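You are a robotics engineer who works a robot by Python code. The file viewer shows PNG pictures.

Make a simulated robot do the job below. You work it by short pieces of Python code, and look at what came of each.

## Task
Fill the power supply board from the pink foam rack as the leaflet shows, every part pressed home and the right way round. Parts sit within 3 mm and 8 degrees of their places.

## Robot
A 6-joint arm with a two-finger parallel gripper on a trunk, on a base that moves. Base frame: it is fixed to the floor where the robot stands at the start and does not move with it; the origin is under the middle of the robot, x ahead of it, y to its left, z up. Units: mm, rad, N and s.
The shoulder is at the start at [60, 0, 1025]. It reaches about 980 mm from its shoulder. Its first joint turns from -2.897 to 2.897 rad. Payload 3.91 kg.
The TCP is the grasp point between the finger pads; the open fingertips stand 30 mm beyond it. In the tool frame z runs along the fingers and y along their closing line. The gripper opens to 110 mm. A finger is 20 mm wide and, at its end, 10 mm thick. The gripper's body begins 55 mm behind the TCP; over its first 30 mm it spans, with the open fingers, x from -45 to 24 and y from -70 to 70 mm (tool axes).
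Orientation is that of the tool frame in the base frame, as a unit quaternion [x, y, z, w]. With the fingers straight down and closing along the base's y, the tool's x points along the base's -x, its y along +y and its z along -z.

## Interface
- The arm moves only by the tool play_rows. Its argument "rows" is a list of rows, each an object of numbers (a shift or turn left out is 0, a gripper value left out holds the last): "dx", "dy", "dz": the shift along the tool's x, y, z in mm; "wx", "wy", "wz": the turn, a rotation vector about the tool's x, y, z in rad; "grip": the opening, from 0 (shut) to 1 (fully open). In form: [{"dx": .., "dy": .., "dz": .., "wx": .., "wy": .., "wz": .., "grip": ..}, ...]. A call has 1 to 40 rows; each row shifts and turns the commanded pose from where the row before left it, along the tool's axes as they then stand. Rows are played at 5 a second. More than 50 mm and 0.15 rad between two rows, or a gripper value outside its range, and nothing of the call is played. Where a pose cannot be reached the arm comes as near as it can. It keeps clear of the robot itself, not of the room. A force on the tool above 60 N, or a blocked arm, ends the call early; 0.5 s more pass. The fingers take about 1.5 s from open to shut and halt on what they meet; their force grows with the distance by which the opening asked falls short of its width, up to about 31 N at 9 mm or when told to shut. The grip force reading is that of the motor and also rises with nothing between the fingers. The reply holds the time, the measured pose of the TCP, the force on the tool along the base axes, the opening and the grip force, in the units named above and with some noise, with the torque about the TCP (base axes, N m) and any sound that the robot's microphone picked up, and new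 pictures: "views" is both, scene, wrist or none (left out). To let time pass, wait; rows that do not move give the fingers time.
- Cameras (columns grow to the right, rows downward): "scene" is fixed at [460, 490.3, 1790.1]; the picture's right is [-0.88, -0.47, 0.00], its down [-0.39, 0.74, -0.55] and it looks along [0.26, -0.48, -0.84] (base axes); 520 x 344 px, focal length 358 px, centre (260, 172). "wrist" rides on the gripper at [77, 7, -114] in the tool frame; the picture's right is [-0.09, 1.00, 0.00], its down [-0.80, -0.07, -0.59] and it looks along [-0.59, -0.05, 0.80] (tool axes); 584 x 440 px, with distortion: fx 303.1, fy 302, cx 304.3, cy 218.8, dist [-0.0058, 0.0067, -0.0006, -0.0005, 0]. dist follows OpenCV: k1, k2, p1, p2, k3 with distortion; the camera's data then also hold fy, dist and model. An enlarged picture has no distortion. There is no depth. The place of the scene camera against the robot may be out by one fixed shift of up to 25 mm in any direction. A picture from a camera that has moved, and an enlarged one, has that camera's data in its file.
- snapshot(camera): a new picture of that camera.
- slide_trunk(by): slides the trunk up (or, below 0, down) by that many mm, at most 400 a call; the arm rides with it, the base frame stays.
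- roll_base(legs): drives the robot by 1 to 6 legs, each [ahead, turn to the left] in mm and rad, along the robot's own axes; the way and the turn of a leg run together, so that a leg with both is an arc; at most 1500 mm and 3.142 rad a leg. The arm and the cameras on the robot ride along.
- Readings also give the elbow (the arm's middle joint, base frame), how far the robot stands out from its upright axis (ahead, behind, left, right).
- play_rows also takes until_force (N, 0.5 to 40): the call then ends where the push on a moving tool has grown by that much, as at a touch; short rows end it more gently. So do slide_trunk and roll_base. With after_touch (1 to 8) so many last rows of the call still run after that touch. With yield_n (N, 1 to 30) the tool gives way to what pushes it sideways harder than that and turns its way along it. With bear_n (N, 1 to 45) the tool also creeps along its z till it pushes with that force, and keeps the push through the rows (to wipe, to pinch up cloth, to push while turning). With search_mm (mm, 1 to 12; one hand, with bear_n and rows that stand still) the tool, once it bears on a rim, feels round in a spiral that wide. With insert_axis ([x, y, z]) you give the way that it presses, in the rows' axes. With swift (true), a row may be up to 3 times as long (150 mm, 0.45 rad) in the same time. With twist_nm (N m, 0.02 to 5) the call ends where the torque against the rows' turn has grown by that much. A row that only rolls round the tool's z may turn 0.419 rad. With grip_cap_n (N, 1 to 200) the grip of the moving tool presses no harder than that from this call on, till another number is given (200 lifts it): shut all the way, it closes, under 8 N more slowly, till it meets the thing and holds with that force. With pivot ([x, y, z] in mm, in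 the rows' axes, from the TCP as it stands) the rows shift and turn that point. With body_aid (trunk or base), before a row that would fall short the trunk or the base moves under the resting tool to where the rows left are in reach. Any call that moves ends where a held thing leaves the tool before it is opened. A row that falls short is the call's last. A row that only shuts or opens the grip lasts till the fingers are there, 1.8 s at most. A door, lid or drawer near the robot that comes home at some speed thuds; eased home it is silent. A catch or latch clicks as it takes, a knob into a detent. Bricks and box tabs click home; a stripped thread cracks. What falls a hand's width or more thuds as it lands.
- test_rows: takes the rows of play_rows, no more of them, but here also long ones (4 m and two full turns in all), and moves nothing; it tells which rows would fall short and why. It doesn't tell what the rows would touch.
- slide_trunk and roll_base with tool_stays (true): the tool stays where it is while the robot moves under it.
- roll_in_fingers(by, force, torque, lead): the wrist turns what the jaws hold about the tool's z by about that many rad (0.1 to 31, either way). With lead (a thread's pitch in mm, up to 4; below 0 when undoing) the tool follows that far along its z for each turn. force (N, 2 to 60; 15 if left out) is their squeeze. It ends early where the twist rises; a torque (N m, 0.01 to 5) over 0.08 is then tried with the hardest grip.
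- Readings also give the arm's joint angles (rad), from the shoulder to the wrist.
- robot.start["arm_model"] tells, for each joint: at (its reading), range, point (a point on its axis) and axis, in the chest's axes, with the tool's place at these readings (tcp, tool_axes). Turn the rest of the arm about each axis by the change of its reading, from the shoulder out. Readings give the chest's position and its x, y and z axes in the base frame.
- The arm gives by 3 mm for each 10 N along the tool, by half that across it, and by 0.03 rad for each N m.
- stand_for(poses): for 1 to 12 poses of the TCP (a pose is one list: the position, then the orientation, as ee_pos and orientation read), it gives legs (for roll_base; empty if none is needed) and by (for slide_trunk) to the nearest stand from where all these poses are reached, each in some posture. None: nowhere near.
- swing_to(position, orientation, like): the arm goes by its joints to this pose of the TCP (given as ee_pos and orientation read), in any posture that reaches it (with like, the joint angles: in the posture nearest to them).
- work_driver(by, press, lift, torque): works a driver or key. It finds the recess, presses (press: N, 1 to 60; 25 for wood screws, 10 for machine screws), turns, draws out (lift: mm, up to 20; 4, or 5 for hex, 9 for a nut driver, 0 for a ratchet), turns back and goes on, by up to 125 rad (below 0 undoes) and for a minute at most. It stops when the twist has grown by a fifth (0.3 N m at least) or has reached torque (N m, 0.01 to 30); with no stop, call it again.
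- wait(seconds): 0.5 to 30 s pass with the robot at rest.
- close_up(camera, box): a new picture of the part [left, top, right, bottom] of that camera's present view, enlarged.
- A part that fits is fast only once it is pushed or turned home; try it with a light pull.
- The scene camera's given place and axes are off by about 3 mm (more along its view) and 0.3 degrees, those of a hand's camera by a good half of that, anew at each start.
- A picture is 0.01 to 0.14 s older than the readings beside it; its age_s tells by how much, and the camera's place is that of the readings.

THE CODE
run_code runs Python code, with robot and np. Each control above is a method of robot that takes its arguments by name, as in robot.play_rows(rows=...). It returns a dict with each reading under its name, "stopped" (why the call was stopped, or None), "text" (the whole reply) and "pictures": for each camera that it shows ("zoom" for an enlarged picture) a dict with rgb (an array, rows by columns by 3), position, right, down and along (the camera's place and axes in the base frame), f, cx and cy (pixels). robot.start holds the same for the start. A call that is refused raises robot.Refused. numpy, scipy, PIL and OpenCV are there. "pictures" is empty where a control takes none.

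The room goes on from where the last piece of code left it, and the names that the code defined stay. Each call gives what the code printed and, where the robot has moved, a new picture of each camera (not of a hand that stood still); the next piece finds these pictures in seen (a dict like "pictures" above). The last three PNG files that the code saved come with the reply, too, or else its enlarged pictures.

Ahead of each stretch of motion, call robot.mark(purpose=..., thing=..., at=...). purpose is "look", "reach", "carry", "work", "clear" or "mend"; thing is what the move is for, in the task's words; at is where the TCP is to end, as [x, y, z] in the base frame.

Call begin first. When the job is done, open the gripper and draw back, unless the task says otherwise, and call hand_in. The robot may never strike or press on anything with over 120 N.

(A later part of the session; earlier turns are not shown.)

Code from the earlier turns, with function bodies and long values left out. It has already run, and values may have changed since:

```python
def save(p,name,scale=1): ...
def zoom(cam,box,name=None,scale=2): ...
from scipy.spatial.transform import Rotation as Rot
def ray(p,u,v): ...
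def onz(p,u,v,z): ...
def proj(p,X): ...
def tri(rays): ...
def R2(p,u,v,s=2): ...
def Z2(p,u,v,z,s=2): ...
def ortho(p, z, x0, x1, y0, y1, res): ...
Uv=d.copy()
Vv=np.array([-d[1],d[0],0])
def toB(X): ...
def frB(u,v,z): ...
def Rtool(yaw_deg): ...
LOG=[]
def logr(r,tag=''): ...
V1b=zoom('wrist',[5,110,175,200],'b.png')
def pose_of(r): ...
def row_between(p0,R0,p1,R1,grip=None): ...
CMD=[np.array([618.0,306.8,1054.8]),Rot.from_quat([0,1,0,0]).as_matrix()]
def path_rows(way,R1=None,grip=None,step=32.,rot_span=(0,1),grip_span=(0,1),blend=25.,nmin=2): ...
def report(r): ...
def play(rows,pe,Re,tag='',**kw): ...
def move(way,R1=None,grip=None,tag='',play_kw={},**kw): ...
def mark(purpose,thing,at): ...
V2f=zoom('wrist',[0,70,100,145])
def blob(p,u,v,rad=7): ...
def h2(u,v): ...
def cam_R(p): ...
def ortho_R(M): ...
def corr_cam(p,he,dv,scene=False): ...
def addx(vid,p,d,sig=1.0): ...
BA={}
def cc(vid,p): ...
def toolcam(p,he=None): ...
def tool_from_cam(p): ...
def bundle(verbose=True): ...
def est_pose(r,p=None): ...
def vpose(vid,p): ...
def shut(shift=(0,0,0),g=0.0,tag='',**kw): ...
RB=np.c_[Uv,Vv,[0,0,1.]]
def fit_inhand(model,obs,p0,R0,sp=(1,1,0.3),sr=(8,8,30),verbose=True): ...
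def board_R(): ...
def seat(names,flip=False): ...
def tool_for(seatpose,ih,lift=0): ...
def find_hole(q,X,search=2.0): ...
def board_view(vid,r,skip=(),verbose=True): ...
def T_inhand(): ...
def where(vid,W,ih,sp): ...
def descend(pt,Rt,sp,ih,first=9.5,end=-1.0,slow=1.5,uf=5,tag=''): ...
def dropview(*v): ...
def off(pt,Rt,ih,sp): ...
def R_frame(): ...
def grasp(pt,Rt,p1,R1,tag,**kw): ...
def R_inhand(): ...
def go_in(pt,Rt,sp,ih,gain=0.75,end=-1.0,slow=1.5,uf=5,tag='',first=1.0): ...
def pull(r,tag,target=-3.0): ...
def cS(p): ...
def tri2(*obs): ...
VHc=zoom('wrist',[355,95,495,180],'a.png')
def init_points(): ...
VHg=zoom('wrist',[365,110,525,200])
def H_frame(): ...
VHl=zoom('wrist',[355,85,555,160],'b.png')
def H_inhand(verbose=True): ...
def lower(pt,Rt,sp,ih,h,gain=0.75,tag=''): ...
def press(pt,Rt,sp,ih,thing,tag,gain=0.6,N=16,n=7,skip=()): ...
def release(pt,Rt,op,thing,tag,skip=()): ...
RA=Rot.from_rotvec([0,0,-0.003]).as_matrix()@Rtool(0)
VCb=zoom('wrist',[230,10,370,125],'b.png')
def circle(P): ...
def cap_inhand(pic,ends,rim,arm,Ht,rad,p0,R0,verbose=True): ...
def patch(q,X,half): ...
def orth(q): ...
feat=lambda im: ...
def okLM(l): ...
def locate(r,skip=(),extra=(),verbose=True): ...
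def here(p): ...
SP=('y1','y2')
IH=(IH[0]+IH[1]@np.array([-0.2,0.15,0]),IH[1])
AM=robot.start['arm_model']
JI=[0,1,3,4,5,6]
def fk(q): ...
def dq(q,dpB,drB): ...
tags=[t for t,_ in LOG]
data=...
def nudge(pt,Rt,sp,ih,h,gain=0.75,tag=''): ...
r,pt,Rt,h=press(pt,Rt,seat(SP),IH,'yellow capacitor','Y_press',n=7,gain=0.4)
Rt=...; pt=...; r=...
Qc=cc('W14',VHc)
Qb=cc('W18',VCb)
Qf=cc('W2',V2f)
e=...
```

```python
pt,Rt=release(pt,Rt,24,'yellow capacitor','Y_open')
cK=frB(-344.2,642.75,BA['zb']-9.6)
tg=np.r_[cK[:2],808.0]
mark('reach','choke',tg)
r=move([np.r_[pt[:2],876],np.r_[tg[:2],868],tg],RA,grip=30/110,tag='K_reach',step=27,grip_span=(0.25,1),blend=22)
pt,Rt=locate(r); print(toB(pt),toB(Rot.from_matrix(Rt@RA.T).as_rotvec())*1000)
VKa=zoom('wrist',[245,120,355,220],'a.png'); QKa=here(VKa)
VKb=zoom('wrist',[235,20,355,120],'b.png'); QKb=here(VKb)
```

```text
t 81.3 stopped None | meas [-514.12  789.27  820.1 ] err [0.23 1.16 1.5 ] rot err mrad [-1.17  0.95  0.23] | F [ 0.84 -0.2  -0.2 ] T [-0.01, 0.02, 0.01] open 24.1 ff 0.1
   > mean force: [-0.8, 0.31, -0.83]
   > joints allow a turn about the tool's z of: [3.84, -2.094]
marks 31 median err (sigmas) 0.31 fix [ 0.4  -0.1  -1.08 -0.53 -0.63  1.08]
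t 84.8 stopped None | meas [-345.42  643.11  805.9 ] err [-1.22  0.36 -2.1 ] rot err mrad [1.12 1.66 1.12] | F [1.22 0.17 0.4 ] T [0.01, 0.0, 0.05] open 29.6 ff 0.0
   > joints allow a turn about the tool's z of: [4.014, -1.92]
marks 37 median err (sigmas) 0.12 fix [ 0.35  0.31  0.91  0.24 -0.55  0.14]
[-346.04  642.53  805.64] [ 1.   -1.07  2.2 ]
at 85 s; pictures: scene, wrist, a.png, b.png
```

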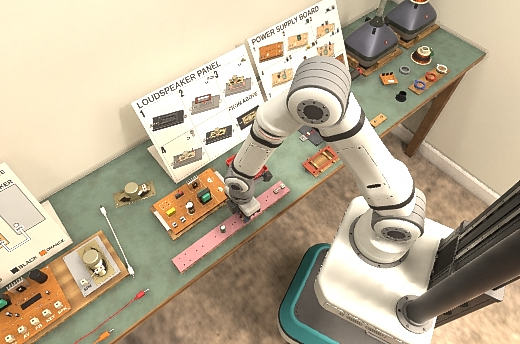

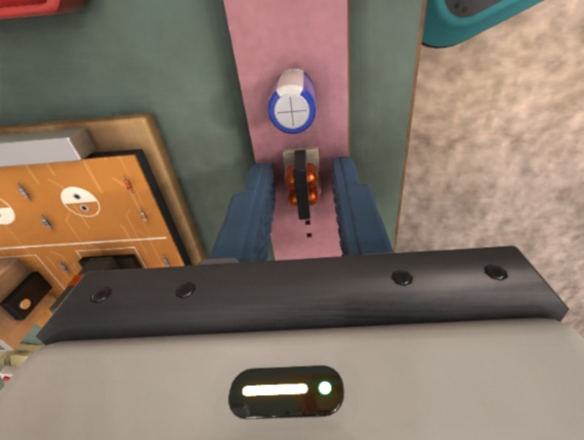

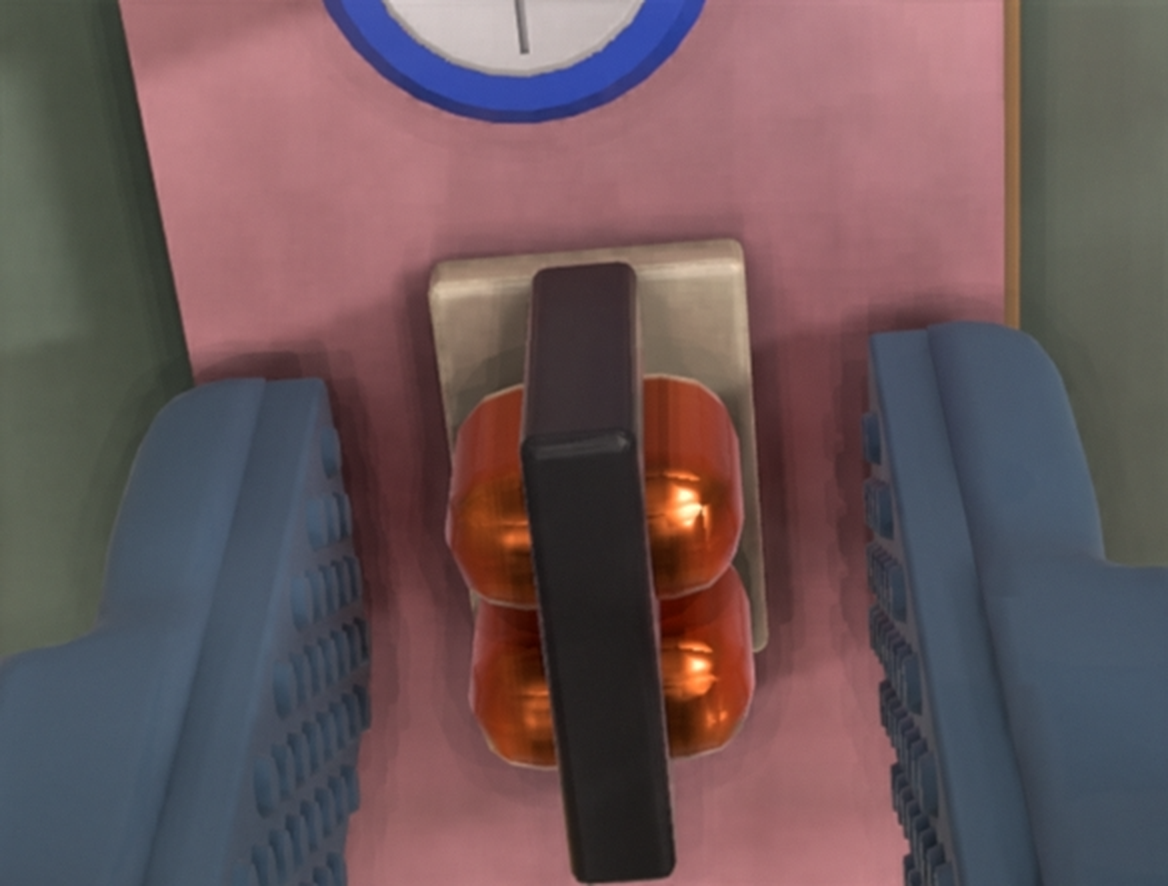

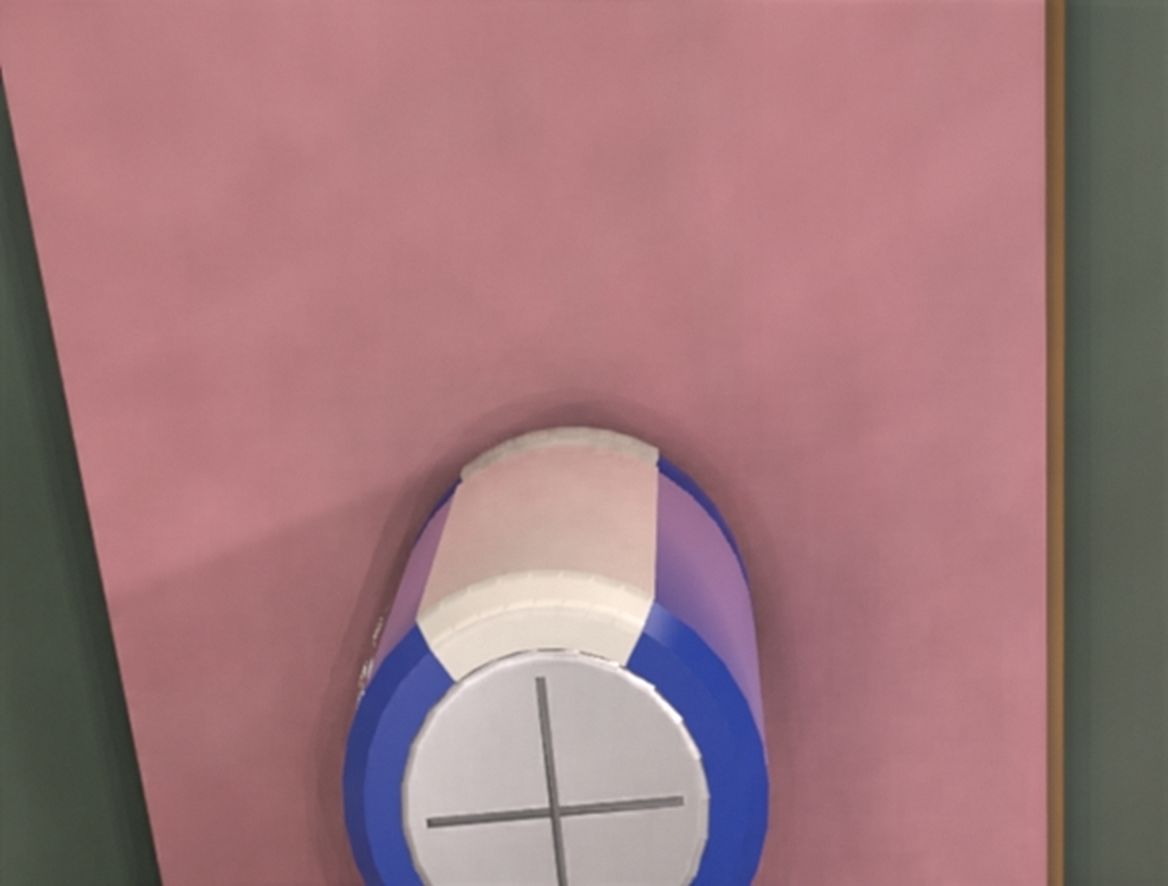

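```python
fK={'a':((574,884),796.8),'b':((677,877),796.8),'c':((522,440),796.8),'d':((637,431),796.8),'e':((433,262),cK[2]),'f':((741,238),cK[2])}
mK={k:board_R().T@(Z2(QKa,*uv,z)-cK) for k,(uv,z) in fK.items()}; print({k:np.round(v,2).tolist() for k,v in mK.items()})
print('blue',toB(Z2(QKb,555,812,BA['H']['BX'][2])),toB(BA['H']['BX']))
CMD[0],CMD[1]=pt,Rt
r=shut(Rt.T@(1.3*Uv+0.2*Vv+[0,0,1.0]),tag='K_shut')
ptK,RtK=locate(r); print(toB(ptK))
mark('carry','choke',seat(('ch1','ch2','ch3','ch4'))[0]+[0,0,37])
CMD[0],CMD[1]=ptK,RtK
r=move([CMD[0]+[0,0,42]],tag='K_lift',step=16); rlift=r
VKc=zoom('wrist',[245,120,355,220],'a.png')
```

```text
{'a': [-13.94, 2.75, 25.41], 'b': [-13.94, -3.03, 25.41], 'c': [13.72, 2.66, 25.41], 'd': [13.73, -3.1, 25.41], 'e': [12.61, 8.81, 0.0], 'f': [12.56, -9.03, 0.0]}
blue [-303.37  642.6   803.51] [-303.28  642.66  803.51]
t 85.7 stopped None | meas [-344.08  642.47  806.6 ] err [ 0.66 -0.26 -0.04] rot err mrad [ 0.12  2.72 -1.08] | F [-0.78 -0.75 -0.1 ] T [-0.03, 0.0, -0.02] open 15.2 ff 31.0
   > joints allow a turn about the tool's z of: [4.014, -1.92]
marks 40 median err (sigmas) 0.11 fix [ 0.14  0.3   0.33  0.52 -2.61  0.74]
[-344.73  642.85  807.24]
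t 86.9 stopped None | meas [-342.3   640.49  850.2 ] err [ 2.42 -2.36  0.96] rot err mrad [-0.    2.92 -0.93] | F [-0.84  0.74  0.2 ] T [0.01, -0.01, -0.01] open 15.2 ff 31.3
   > joints allow a turn about the tool's z of: [4.014, -1.92]
at 87 s; pictures: scene, wrist, a.png
```

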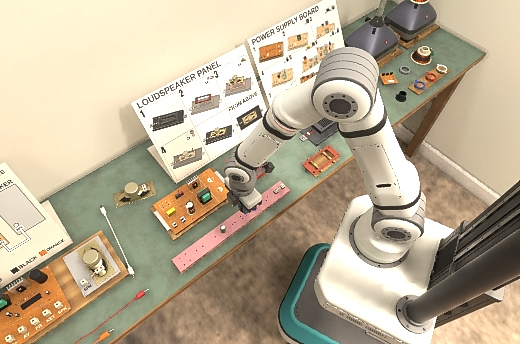

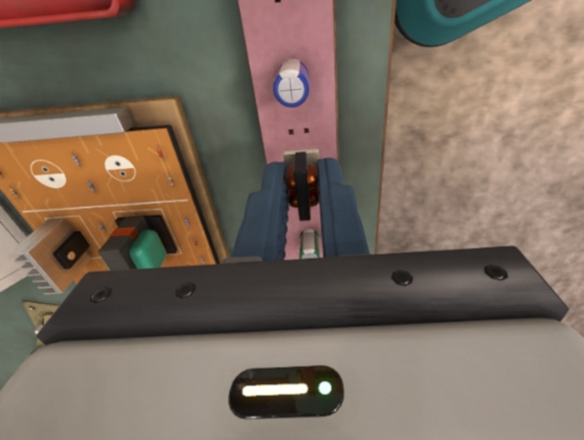

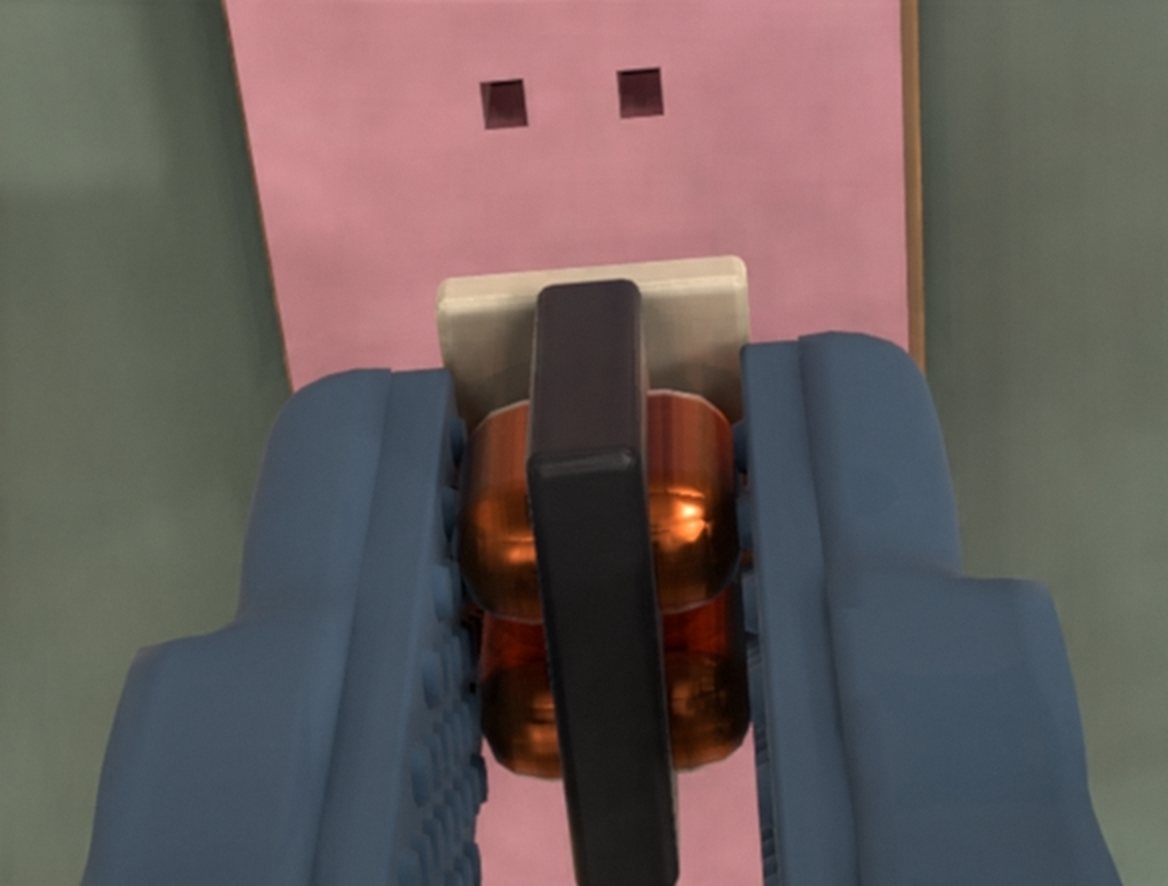

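```python
o=np.array([-0.1,-0.15,0]); cK2=cK+board_R()@o; mK2={k:v-o for k,v in mK.items()}
IH=fit_inhand(mK2,[(VKc,'c',(527,459)),(VKc,'d',(641,448)),(VKc,'e',(439,280)),(VKc,'f',(745,255))],RtK.T@(cK2-ptK),RtK.T@board_R(),sr=(6,2,10)); print(IH[0])
pt,Rt=locate(rlift); CMD[0],CMD[1]=pt,Rt
print('foam holes',[board_R().T@(Z2(here(VKc),*uv,cK[2]-0.2)-cK2) for uv in [(504,104),(640.5,93)]])
SP=('ch1','ch2','ch3','ch4')
pg,Rg=tool_for(seat(SP),IH,13); print(toB(pg),toB(Rot.from_matrix(Rg@Rt.T).as_rotvec())*1000)
if np.linalg.norm(Rot.from_matrix(Rg@Rt.T).as_rotvec())<0.009:
    Rg=Rt; pg=seat(SP)[0]+[0,0,13]-Rt@IH[0]
mark('carry','choke',pg-[0,0,13])
a1=pt*0.82+pg*0.18; a1[2]=886; a2=np.r_[pg[:2],884]
r=move([a1,a2,pg],Rg,tag='K_hover',step=27,blend=24)
pt,Rt=locate(r); off(pt,Rt,IH,seat(SP))
r=nudge(pt,Rt,seat(SP),IH,9.0,gain=0.75,tag='K_low')
pt,Rt=locate(r); off(pt,Rt,IH,seat(SP))
VKd=zoom('wrist',[245,110,355,230],'a.png')
```

```text
in-hand change [-0.38 -0.15 -0.23 -1.86  0.59 -5.31] res [ 0.3 -0.5 -0.2  0.3  0.5  0.  -0.6  0.1]
[ 0.    0.14 35.63]
marks 62 median err (sigmas) 0.16 fix [-1.88  0.5  -0.06  0.18 -0.27 -0.49]
foam holes [array([ 7.91,  5.03, -0.2 ]), array([ 7.88, -5.01, -0.2 ])]
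[-514.17  828.17  829.61] [ 1.66  0.64 -5.46]
t 90.3 stopped None | meas [-513.51  830.44  829.8 ] err [0.68 2.21 0.19] rot err mrad [ 4.22  2.39 -1.08] | F [ 0.35 -0.07 -0.3 ] T [0.0, -0.01, 0.03] open 15.2 ff 31.2
   > joints allow a turn about the tool's z of: [3.84, -2.094]
marks 24 median err (sigmas) 0.19 fix [-0.4   0.93  0.3   0.02 -1.02  0.16]
part vs seat [ 0.92  2.27 13.32] rot mrad [0.68 3.26 4.77] | tool [-513.13  830.42  829.93] vs cmd [1.06 2.19 0.32] [ 2.33  3.91 -0.69]
t 91.1 stopped None | meas [-514.94  828.13  825.2 ] err [-1.12 -0.58 -0.41] rot err mrad [ 1.89 -1.52 -0.4 ] | F [ 0.24  0.21 -0.4 ] T [0.01, -0.03, 0.0] open 15.2 ff 31.2
   > joints allow a turn about the tool's z of: [3.84, -2.094]
marks 24 median err (sigmas) 0.19 fix [-0.35  0.07 -1.   -0.98 -1.01 -0.06]
part vs seat [-0.89  0.77  8.73] rot mrad [1.02 3.37 4.9 ] | tool [-514.94  828.91  825.34] vs cmd [-1.12  0.19 -0.27] [0.34 0.11 0.13]
at 91 s; pictures: scene, wrist, a.png
```

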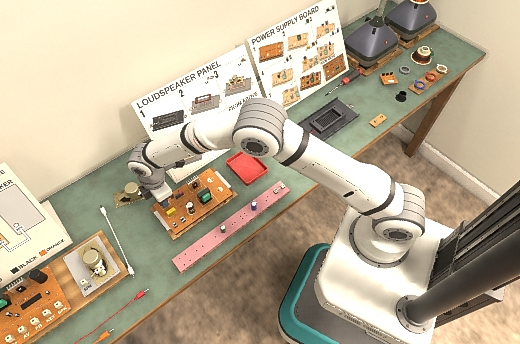

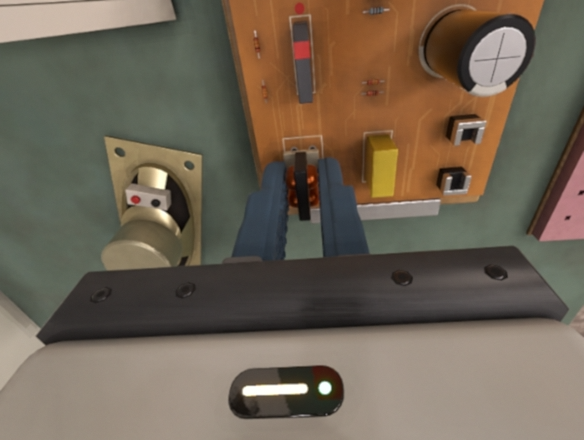

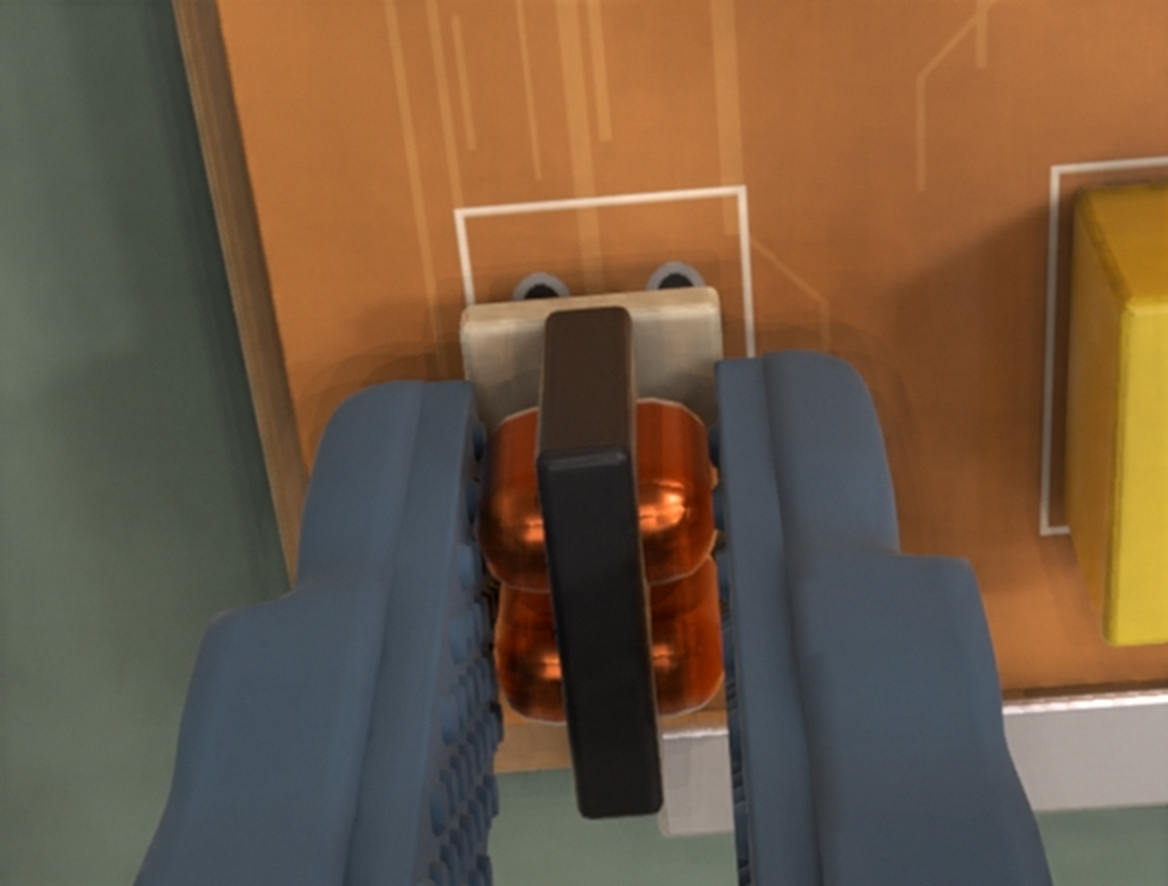

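```python
r=nudge(pt,Rt,seat(SP),IH,8.4,gain=0.75,tag='K_low2')
pt,Rt=locate(r); off(pt,Rt,IH,seat(SP))
e=pt+Rt@IH[0]-seat(SP)[0]
if np.abs(toB(e)[:2]).max()<0.75:
    r,pt,Rt,h=press(pt,Rt,seat(SP),IH,'choke','K_press',n=7,gain=0.5)
    if 'snap' in r['text'] and h<1.3:
        r=pull(r,'K_pull',target=-5); pt,Rt=locate(r); off(pt,Rt,IH,seat(SP))
VKe=zoom('wrist',[245,110,355,230],'a.png')
```

```text
t 91.8 stopped None | meas [-512.85  828.55  826.5 ] err [1.43 0.23 1.49] rot err mrad [ 1.55 -1.63 -0.53] | F [-0.37  0.39 -0.8 ] T [-0.02, 0.03, -0.05] open 15.2 ff 30.8
   > joints allow a turn about the tool's z of: [3.84, -2.094]
marks 22 median err (sigmas) 0.17 fix [-0.95  0.38  0.46  0.2  -1.28 -0.09]
part vs seat [ 0.34 -0.25  8.89] rot mrad [0.76 3.59 4.71] | tool [-513.7   827.89  825.51] vs cmd [ 0.57 -0.43  0.49] [-0.26  0.22 -0.19]
t 93.6 stopped None | meas [-515.36  827.31  816.  ] err [-1.49 -0.71 -9.51] rot err mrad [ 1.81 -1.85 -0.33] | F [ 1.98 -2.22 15.8 ] T [-0.04, 0.17, 0.01] open 15.2 ff 31.3
   > mean force: [-1.94, -0.24, 10.45]
   > joints allow a turn about the tool's z of: [3.84, -2.094]
   > heard: snap
marks 20 median err (sigmas) 0.23 fix [ 0.18  0.3   0.74  0.67 -1.69 -1.07]
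part vs seat [-0.27 -0.14 -0.49] rot mrad [2.1  2.6  5.15] | tool [-514.35  827.95  816.12] vs cmd [-0.48 -0.07 -9.39] [ 1.34 -0.99  0.44]
t 94.9 stopped None | meas [-515.4  827.4  816. ] err [-1.05 -0.55 -0.12] rot err mrad [-1.19  0.26 -0.77] | F [ 0.52 -0.76 -4.6 ] T [-0.02, 0.09, 0.03] open 15.2 ff 31.4
   > mean force: [-1.0, 0.05, -4.59]
   > joints allow a turn about the tool's z of: [3.84, -2.094]
marks 22 median err (sigmas) 0.22 fix [-0.71 -0.25 -0.6   1.12 -2.19 -1.27]
part vs seat [-0.27 -0.14 -0.5 ] rot mrad [-0.62  1.92  4.99] | tool [-514.37  828.05  816.11] vs cmd [-0.03  0.1  -0.01] [-2.72 -0.69 -0.16]
at 95 s; pictures: scene, wrist, a.png
```

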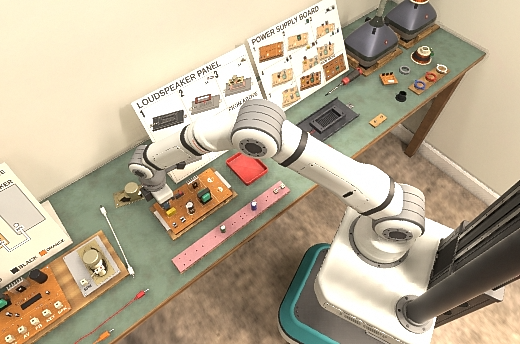

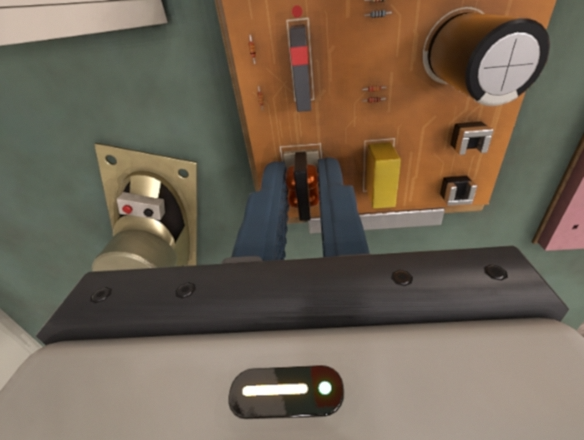

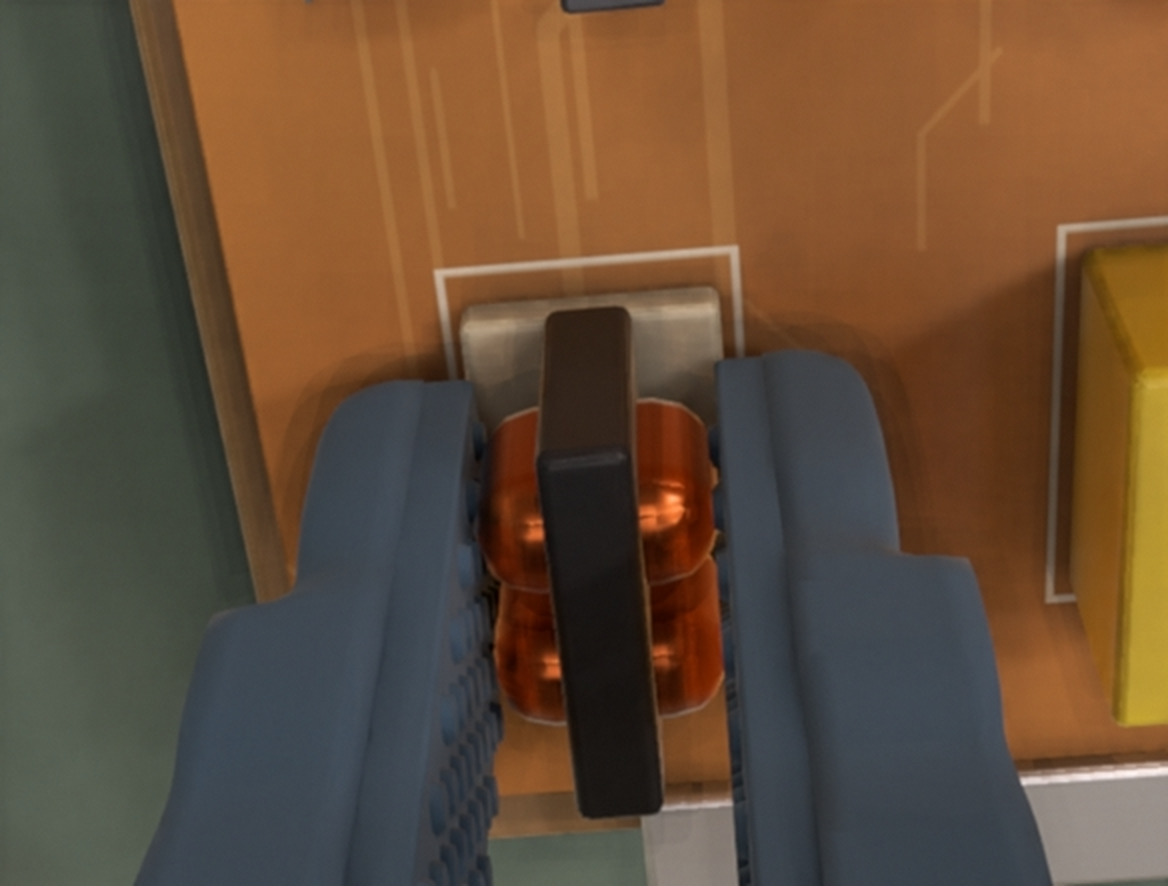

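```python
pt,Rt=release(pt,Rt,26,'choke','K_open')
cG=np.r_[BA['H']['GX'][:2],BA['zb']-9.6]
tg=np.r_[cG[:2],809.0]
mark('reach','green capacitor',tg)
r=move([np.r_[pt[:2],878],np.r_[tg[:2],866],tg],RA,grip=30/110,tag='G_reach',step=27,grip_span=(0.25,1),blend=22)
pt,Rt=locate(r); print(toB(pt),toB(Rot.from_matrix(Rt@RA.T).as_rotvec())*1000,toB(BA['H']['GX']))
VGa=zoom('wrist',[245,120,355,220],'a.png'); QGa=here(VGa)
```

```text
t 96.5 stopped None | meas [-515.61  827.64  815.8 ] err [-1.23 -0.41 -0.31] rot err mrad [ 1.53  0.95 -0.61] | F [ 0.13 -0.05  0.4 ] T [0.02, 0.02, 0.03] open 26.4 ff 0.1
   > mean force: [-0.77, 0.0, -0.63]
   > joints allow a turn about the tool's z of: [3.84, -2.094]
marks 21 median err (sigmas) 0.24 fix [-0.7  -0.26 -0.56  0.89 -2.17 -1.23]
t 99.8 stopped None | meas [-423.89  642.24  809.  ] err [ 0.51 -0.61  0.  ] rot err mrad [ 2.78  0.54 -4.43] | F [ 0.26 -0.65 -0.1 ] T [0.03, 0.0, -0.05] open 30.2 ff 0.1
   > joints allow a turn about the tool's z of: [3.84, -2.094]
marks 20 median err (sigmas) 0.15 fix [-0.47  0.57 -0.17 -0.83 -2.22 -1.46]
[-423.59  641.8   810.31] [ 2.23  0.79 -3.51] [-424.4   642.85  797.43]
at 100 s; pictures: scene, wrist, a.png
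```

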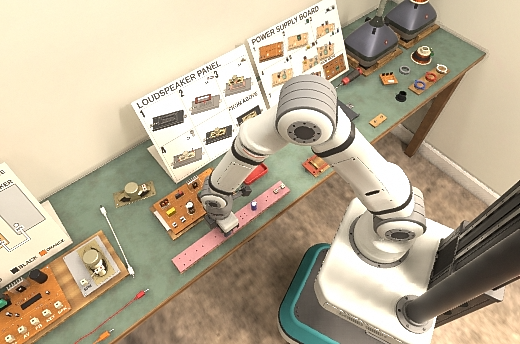

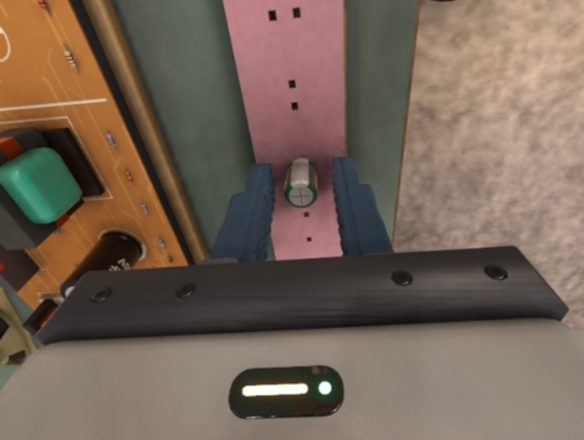

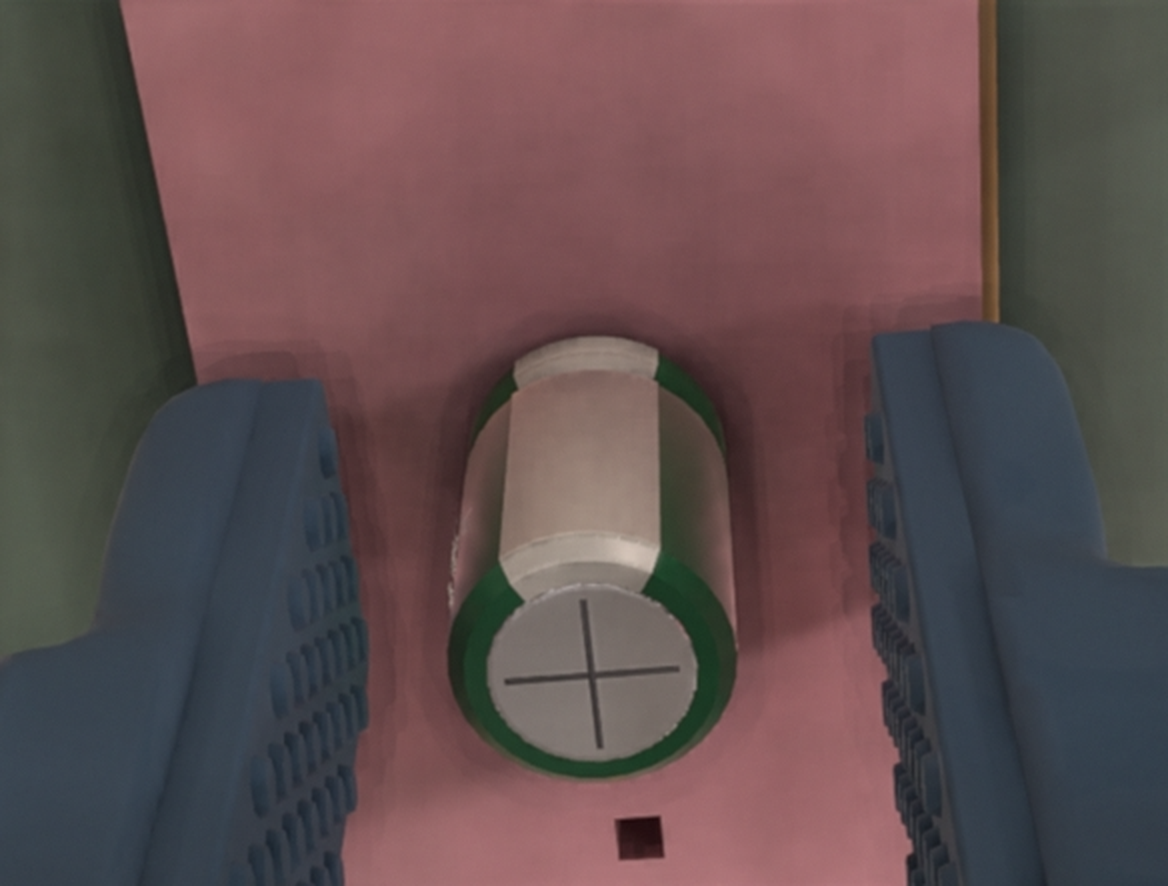

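```python
zG=BA['H']['GX'][2]
E=np.array([Z2(QGa,*uv,zG) for uv in [(583,599),(600.5,749),(505,682),(679,668.5)]]); cGt=E.mean(0); armG=(np.linalg.norm(E[0]-E[1])+np.linalg.norm(E[2]-E[3]))/4
print(toB(E),toB(cGt),armG)
cG=np.r_[cGt[:2],BA['zb']-9.6]
rimG=[(515,363),(550,343),(590,336),(625,338),(657,349)]
radG=np.mean([np.linalg.norm((Z2(QGa,*uv,cG[2])-cG)[:2]) for uv in rimG]); print([np.linalg.norm((Z2(QGa,*uv,cG[2])-cG)[:2]) for uv in rimG])
CMD[0],CMD[1]=pt,Rt
sh=0.8*np.r_[(cG-pt)[:2],-0.8]
r=shut(Rt.T@sh,tag='G_shut')
ptG,RtG=locate(r); print(toB(ptG))
mark('carry','green capacitor',seat(('g1','g2'))[0]+[0,0,38])
CMD[0],CMD[1]=ptG,RtG
r=move([CMD[0]+[0,0,32]],tag='G_lift',step=14); rlift=r
VGb=zoom('wrist',[245,120,355,220],'a.png')
```

```text
[[-419.78  642.78  797.43]
 [-429.49  642.8   797.43]
 [-424.62  647.58  797.43]
 [-424.62  638.01  797.43]] [-424.63  642.79  797.43] 4.8177385900249385
[np.float64(7.877478259815769), np.float64(7.936915294615369), np.float64(7.884055199952694), np.float64(7.932977186926006), np.float64(7.921530936627381)]
t 100.7 stopped None | meas [-425.9  642.4  810.5] err [-1.48 -0.2   0.83] rot err mrad [ 1.66  1.4  -0.92] | F [-0.22 -0.52  0.7 ] T [0.02, 0.01, 0.0] open 14.8 ff 31.1
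   > joints allow a turn about the tool's z of: [3.84, -2.094]
marks 20 median err (sigmas) 0.14 fix [-0.2   0.74  0.62 -0.49 -2.01 -1.06]
[-426.34  642.56  809.87]
t 101.7 stopped None | meas [-425.73  642.79  841.2 ] err [ 0.6   0.23 -0.67] rot err mrad [ 0.95  0.53 -1.54] | F [-0.66 -1.03  0.7 ] T [0.01, 0.03, 0.01] open 14.8 ff 30.6
   > joints allow a turn about the tool's z of: [3.84, -2.094]
at 102 s; pictures: scene, wrist, a.png
```

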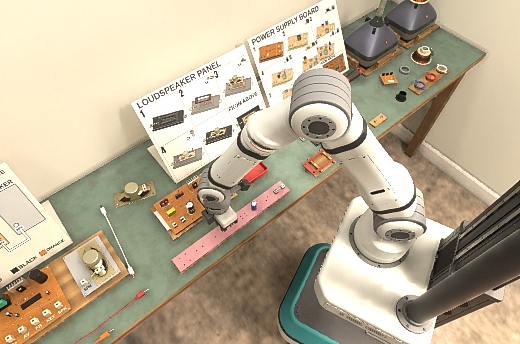

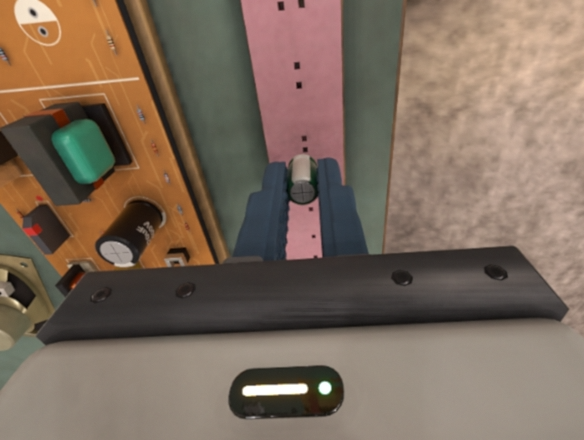

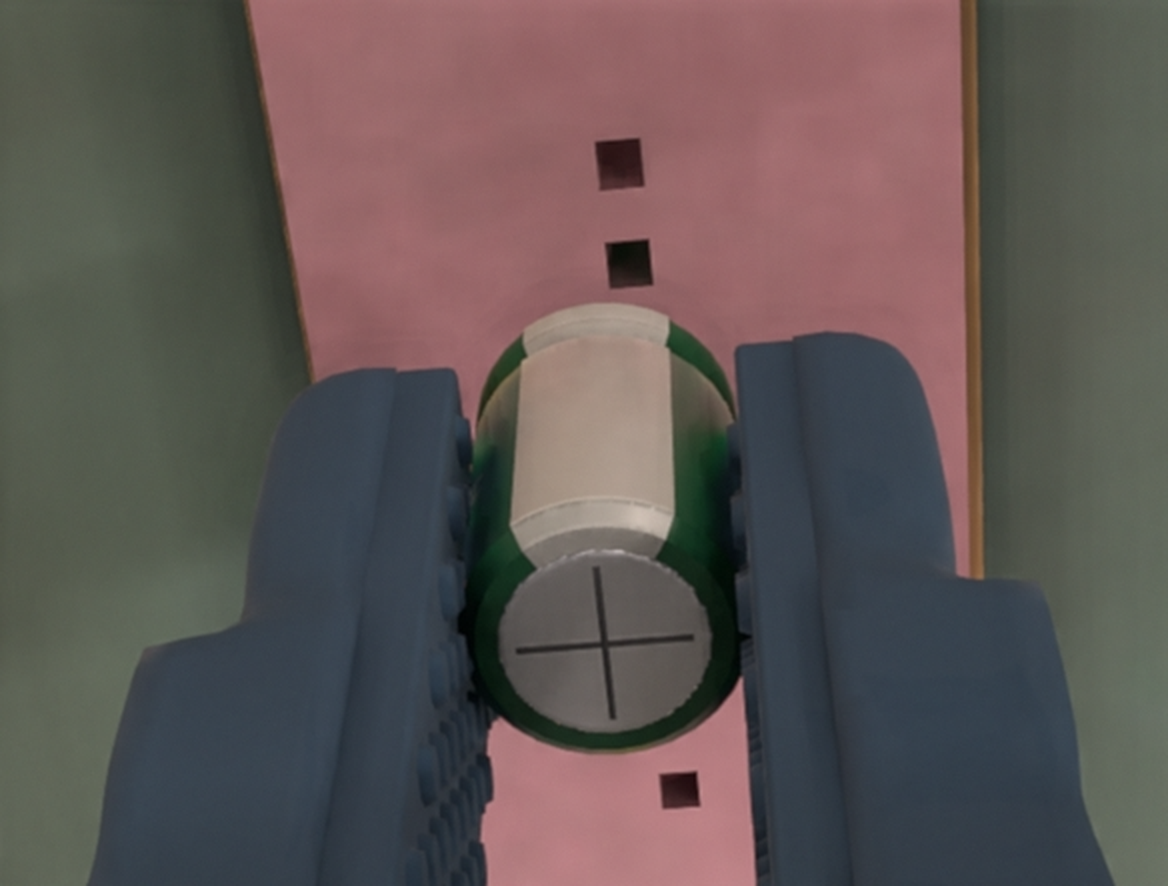

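```python
IH=cap_inhand(VGb,[(596,567),(613,719),(516,651),(694,637)],[(525,329),(560,310),(602,302),(636,305),(669,317)],armG,zG-cG[2],radG,RtG.T@(cG-ptG),RtG.T@board_R()); print(IH[0])
pt,Rt=locate(rlift); CMD[0],CMD[1]=pt,Rt
print('foam holes',[board_R().T@(Z2(here(VGb),*uv,cG[2]-0.2)-cG) for uv in [(620,164.5),(629,263.5)]])
SP=('g1','g2')
def aim(sp,h,Rt,tol=0.011):
    pg,Rg=tool_for(sp,IH,h); w=Rot.from_matrix(Rg@Rt.T).as_rotvec(); print('turn needed mrad',toB(w)*1000)
    if np.linalg.norm(w)<tol: Rg=Rt; pg=sp[0]+[0,0,h]-Rt@IH[0]
    return pg,Rg
pg,Rg=aim(seat(SP),13,Rt)
mark('carry','green capacitor',pg-[0,0,13])
r=move([frB(-372,680,858),np.r_[pg[:2],856],pg],Rg,tag='G_hover',step=24,blend=22)
pt,Rt=locate(r); off(pt,Rt,IH,seat(SP))
def settle(pt,Rt,sp,tag,h=9.0,tol=0.7,n=2):
    r=None
    for i in range(n):
        e=toB(pt+Rt@IH[0]-sp[0])
        if np.abs(e[:2]).max()<tol and e[2]<11: break
        r=nudge(pt,Rt,sp,IH,h if i==0 else min(e[2],8.6),gain=0.7,tag=tag)
        pt,Rt=locate(r); off(pt,Rt,IH,sp)
    return pt,Rt,np.abs(toB(pt+Rt@IH[0]-sp[0])[:2]).max()
pt,Rt,e=settle(pt,Rt,seat(SP),'G_low')
VGc=zoom('wrist',[245,110,355,210],'a.png')
if e<0.75:
    r,pt,Rt,h=press(pt,Rt,seat(SP),IH,'green capacitor','G_press',n=7,gain=0.5)
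    if 'snap' in r['text'] and h<1.3:
        r=pull(r,'G_pull',target=-4.5); pt,Rt=locate(r); off(pt,Rt,IH,seat(SP))
    VGd=zoom('wrist',[245,110,355,210],'b.png')
```

```text
in-hand change [-0.4   0.08 -0.15  3.06  2.57 -0.46] res [-0.  -0.2  0.1 -0.5  0.   0.  -0.3  0.2  0.2  0.3  0.3  0.2 -0.3]
[ 1.37 -0.05 38.33]
marks 56 median err (sigmas) 0.19 fix [-0.75  0.42  0.2  -0.26 -3.67 -0.28]
foam holes [array([ 3.9, -0. , -0.2]), array([-3.55,  0.03, -0.2 ])]
turn needed mrad [-3.49  1.92 -0.62]
t 104.2 stopped None | meas [-347.66  762.05  832.6 ] err [ 1.77 -0.58  0.29] rot err mrad [ 0.49 -0.14 -1.71] | F [ 0.56 -0.31 -0.3 ] T [-0.04, -0.01, -0.03] open 14.8 ff 31.3
   > joints allow a turn about the tool's z of: [4.014, -1.92]
marks 36 median err (sigmas) 0.24 fix [ 0.32  0.27  0.34 -0.39 -2.4  -0.43]
part vs seat [ 2.16 -0.72 14.33] rot mrad [ 1.63 -3.16  1.15] | tool [-347.31  761.99  833.64] vs cmd [ 2.11 -0.65  1.33] [-1.86 -1.23  0.53]
t 104.9 stopped None | meas [-351.11  762.59  827.6 ] err [-2.29  0.1  -0.71] rot err mrad [ 2.36  1.1  -2.24] | F [ 0.4  -1.24  0.1 ] T [0.01, -0.01, 0.01] open 14.8 ff 30.9
   > joints allow a turn about the tool's z of: [4.014, -1.92]
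marks 38 median err (sigmas) 0.23 fix [ 0.7   0.66  0.45  0.54 -0.71 -0.59]
part vs seat [-1.62 -0.33  8.66] rot mrad [ 2.8  -2.83  0.85] | tool [-351.08  762.33  827.98] vs cmd [-2.26 -0.16 -0.34] [ 1.17  0.33 -0.3 ]
t 105.6 stopped None | meas [-350.15  762.87  826.2 ] err [-0.2   0.31 -1.71] rot err mrad [ 1.19  0.77 -1.94] | F [-0.19 -0.08 -0.9 ] T [0.02, 0.0, -0.01] open 14.8 ff 30.8
   > joints allow a turn about the tool's z of: [4.014, -1.92]
marks 36 median err (sigmas) 0.28 fix [ 1.3   0.8   0.5  -0.6  -1.84 -0.43]
part vs seat [-0.11 -0.11  8.24] rot mrad [ 2.12 -2.5   0.77] | tool [-349.56  762.58  827.55] vs cmd [ 0.39  0.01 -0.36] [-0.68  0.33 -0.08]
t 107.4 stopped None | meas [-349.8   763.88  818.5 ] err [-0.3   1.25 -9.05] rot err mrad [ 1.87  0.44 -1.86] | F [ 1.63 -2.14 14.9 ] T [-0.03, 0.11, -0.02] open 14.8 ff 30.7
   > mean force: [-1.34, 0.1, 11.58]
   > joints allow a turn about the tool's z of: [4.014, -1.92]
   > heard: snap
marks 33 median err (sigmas) 0.36 fix [ 0.13 -0.09  0.33  0.2  -2.13  0.02]
part vs seat [-0.19  0.03 -0.57] rot mrad [ 2.62 -2.98  0.85] | tool [-349.66  762.7   818.75] vs cmd [-0.16  0.07 -8.81] [ 0.5  -0.47  0.08]
t 108.7 stopped None | meas [-349.79  764.1   818.5 ] err [-0.13  1.4  -0.25] rot err mrad [-3.07  1.5  -1.93] | F [-2.5  -1.56 -4.4 ] T [0.09, 0.03, 0.01] open 14.8 ff 30.9
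   > mean force: [-1.0, 2.79, -3.31]
   > joints allow a turn about the tool's z of: [4.014, -1.92]
marks 33 median err (sigmas) 0.36 fix [-0.38  0.57  0.42 -0.3  -1.91 -1.1 ]
part vs seat [-0.16  0.04 -0.49] rot mrad [-2.43 -1.38  0.54] | tool [-349.56  762.91  818.83] vs cmd [0.09 0.2  0.08] [-5.05  1.6  -0.31]
at 109 s; pictures: scene, wrist, a.png, b.png
```

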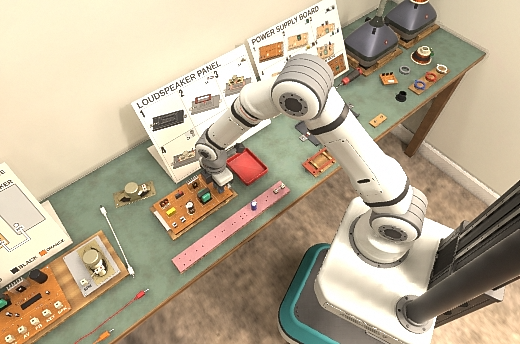

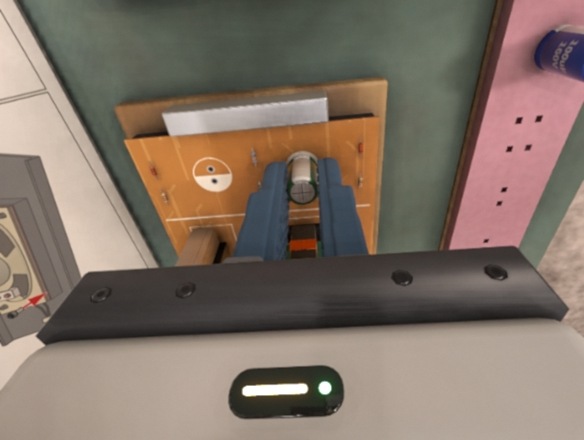

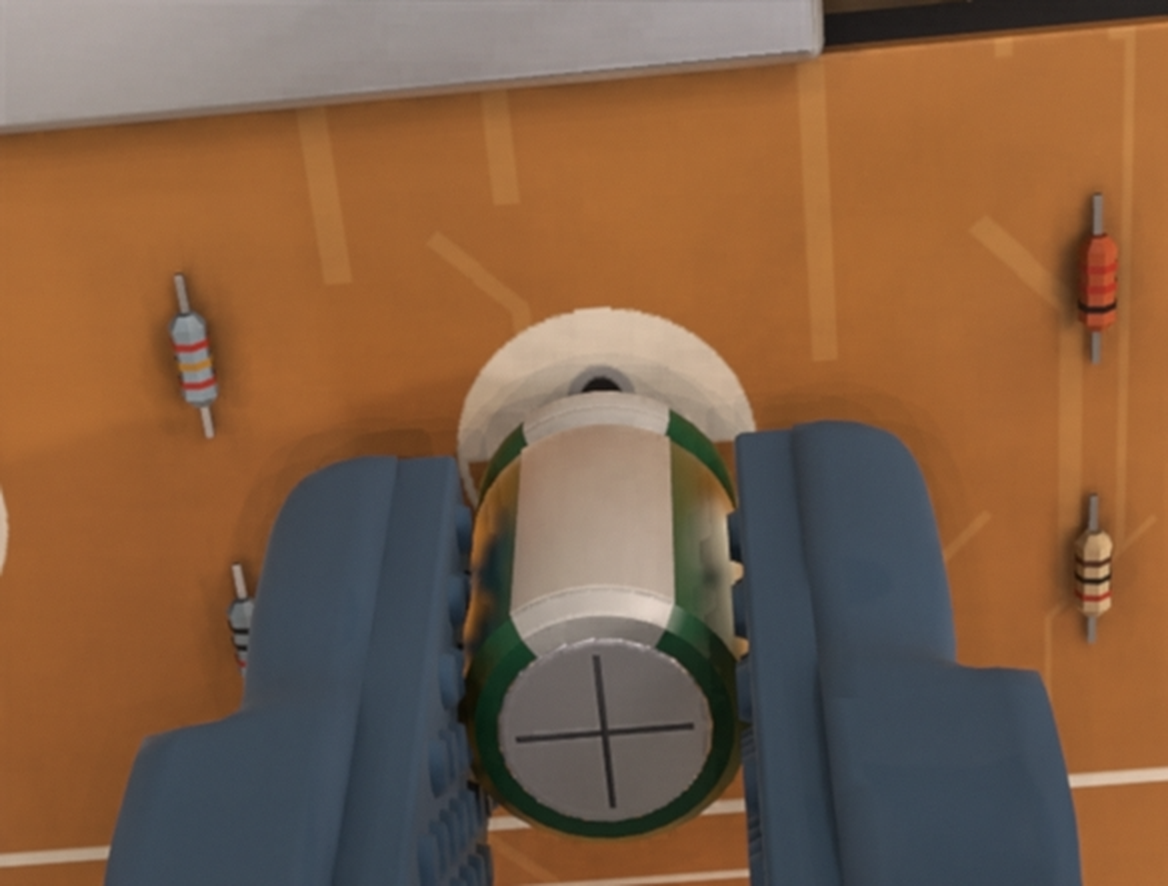

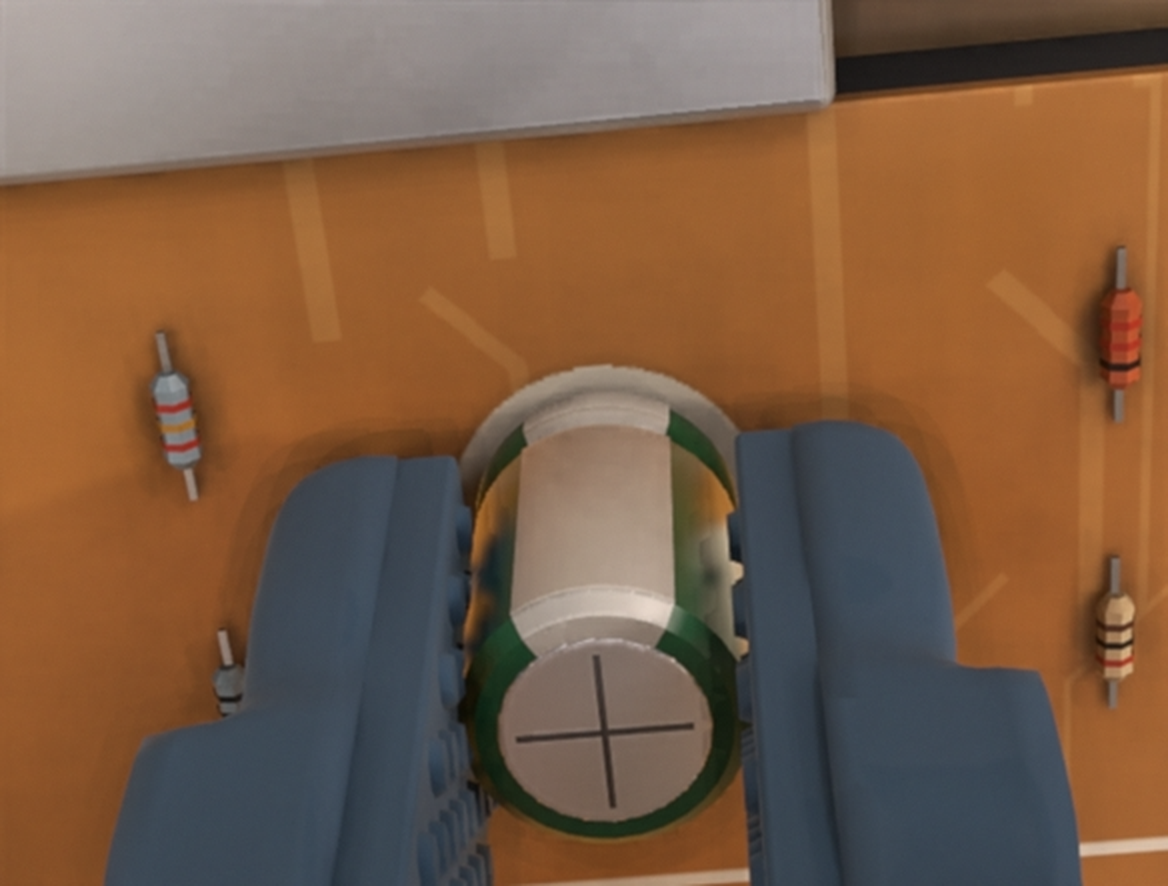

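```python
pt,Rt=release(pt,Rt,30,'green capacitor','G_open')
cB=np.r_[BA['H']['BX'][:2],BA['zb']-9.6]
tg=np.r_[cB[:2],813.0]
mark('reach','blue capacitor',tg)
r=move([np.r_[pt[:2],860],np.r_[tg[:2],860],tg],Rt,grip=33/110,tag='B_reach',step=24,grip_span=(0.25,1),blend=18)
pt,Rt=locate(r); print(toB(pt),toB(Rot.from_matrix(Rt@RA.T).as_rotvec())*1000,toB(BA['H']['BX']))
VBa=zoom('wrist',[245,120,355,220],'a.png'); QBa=here(VBa)
VBb=zoom('wrist',[225,0,345,60],'b.png'); QBb=here(VBb)
```

```text
t 109.9 stopped None | meas [-349.86  764.29  818.3 ] err [-0.3   1.38 -0.53] rot err mrad [ 1.98 -0.1  -1.62] | F [0.69 0.17 0.3 ] T [0.02, 0.02, -0.02] open 29.5 ff 0.0
   > mean force: [-0.14, 0.02, 0.43]
   > joints allow a turn about the tool's z of: [4.014, -1.92]
marks 35 median err (sigmas) 0.31 fix [-0.38  0.51  0.46 -0.26 -2.28 -1.1 ]
t 112.6 stopped None | meas [-303.91  642.74  816.7 ] err [-0.64  0.08  3.7 ] rot err mrad [ 2.66  0.05 -1.34] | F [-0.78  0.33  0.6 ] T [-0.01, 0.02, 0.0] open 32.3 ff 0.0
   > joints allow a turn about the tool's z of: [4.014, -1.92]
marks 19 median err (sigmas) 0.24 fix [ 1.11  0.47  0.72 -0.02 -2.62 -0.32]
[-304.01  642.16  816.12] [-2.43  2.93 -4.12] [-303.28  642.66  803.51]
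at 113 s; pictures: scene, wrist, a.png, b.png
```

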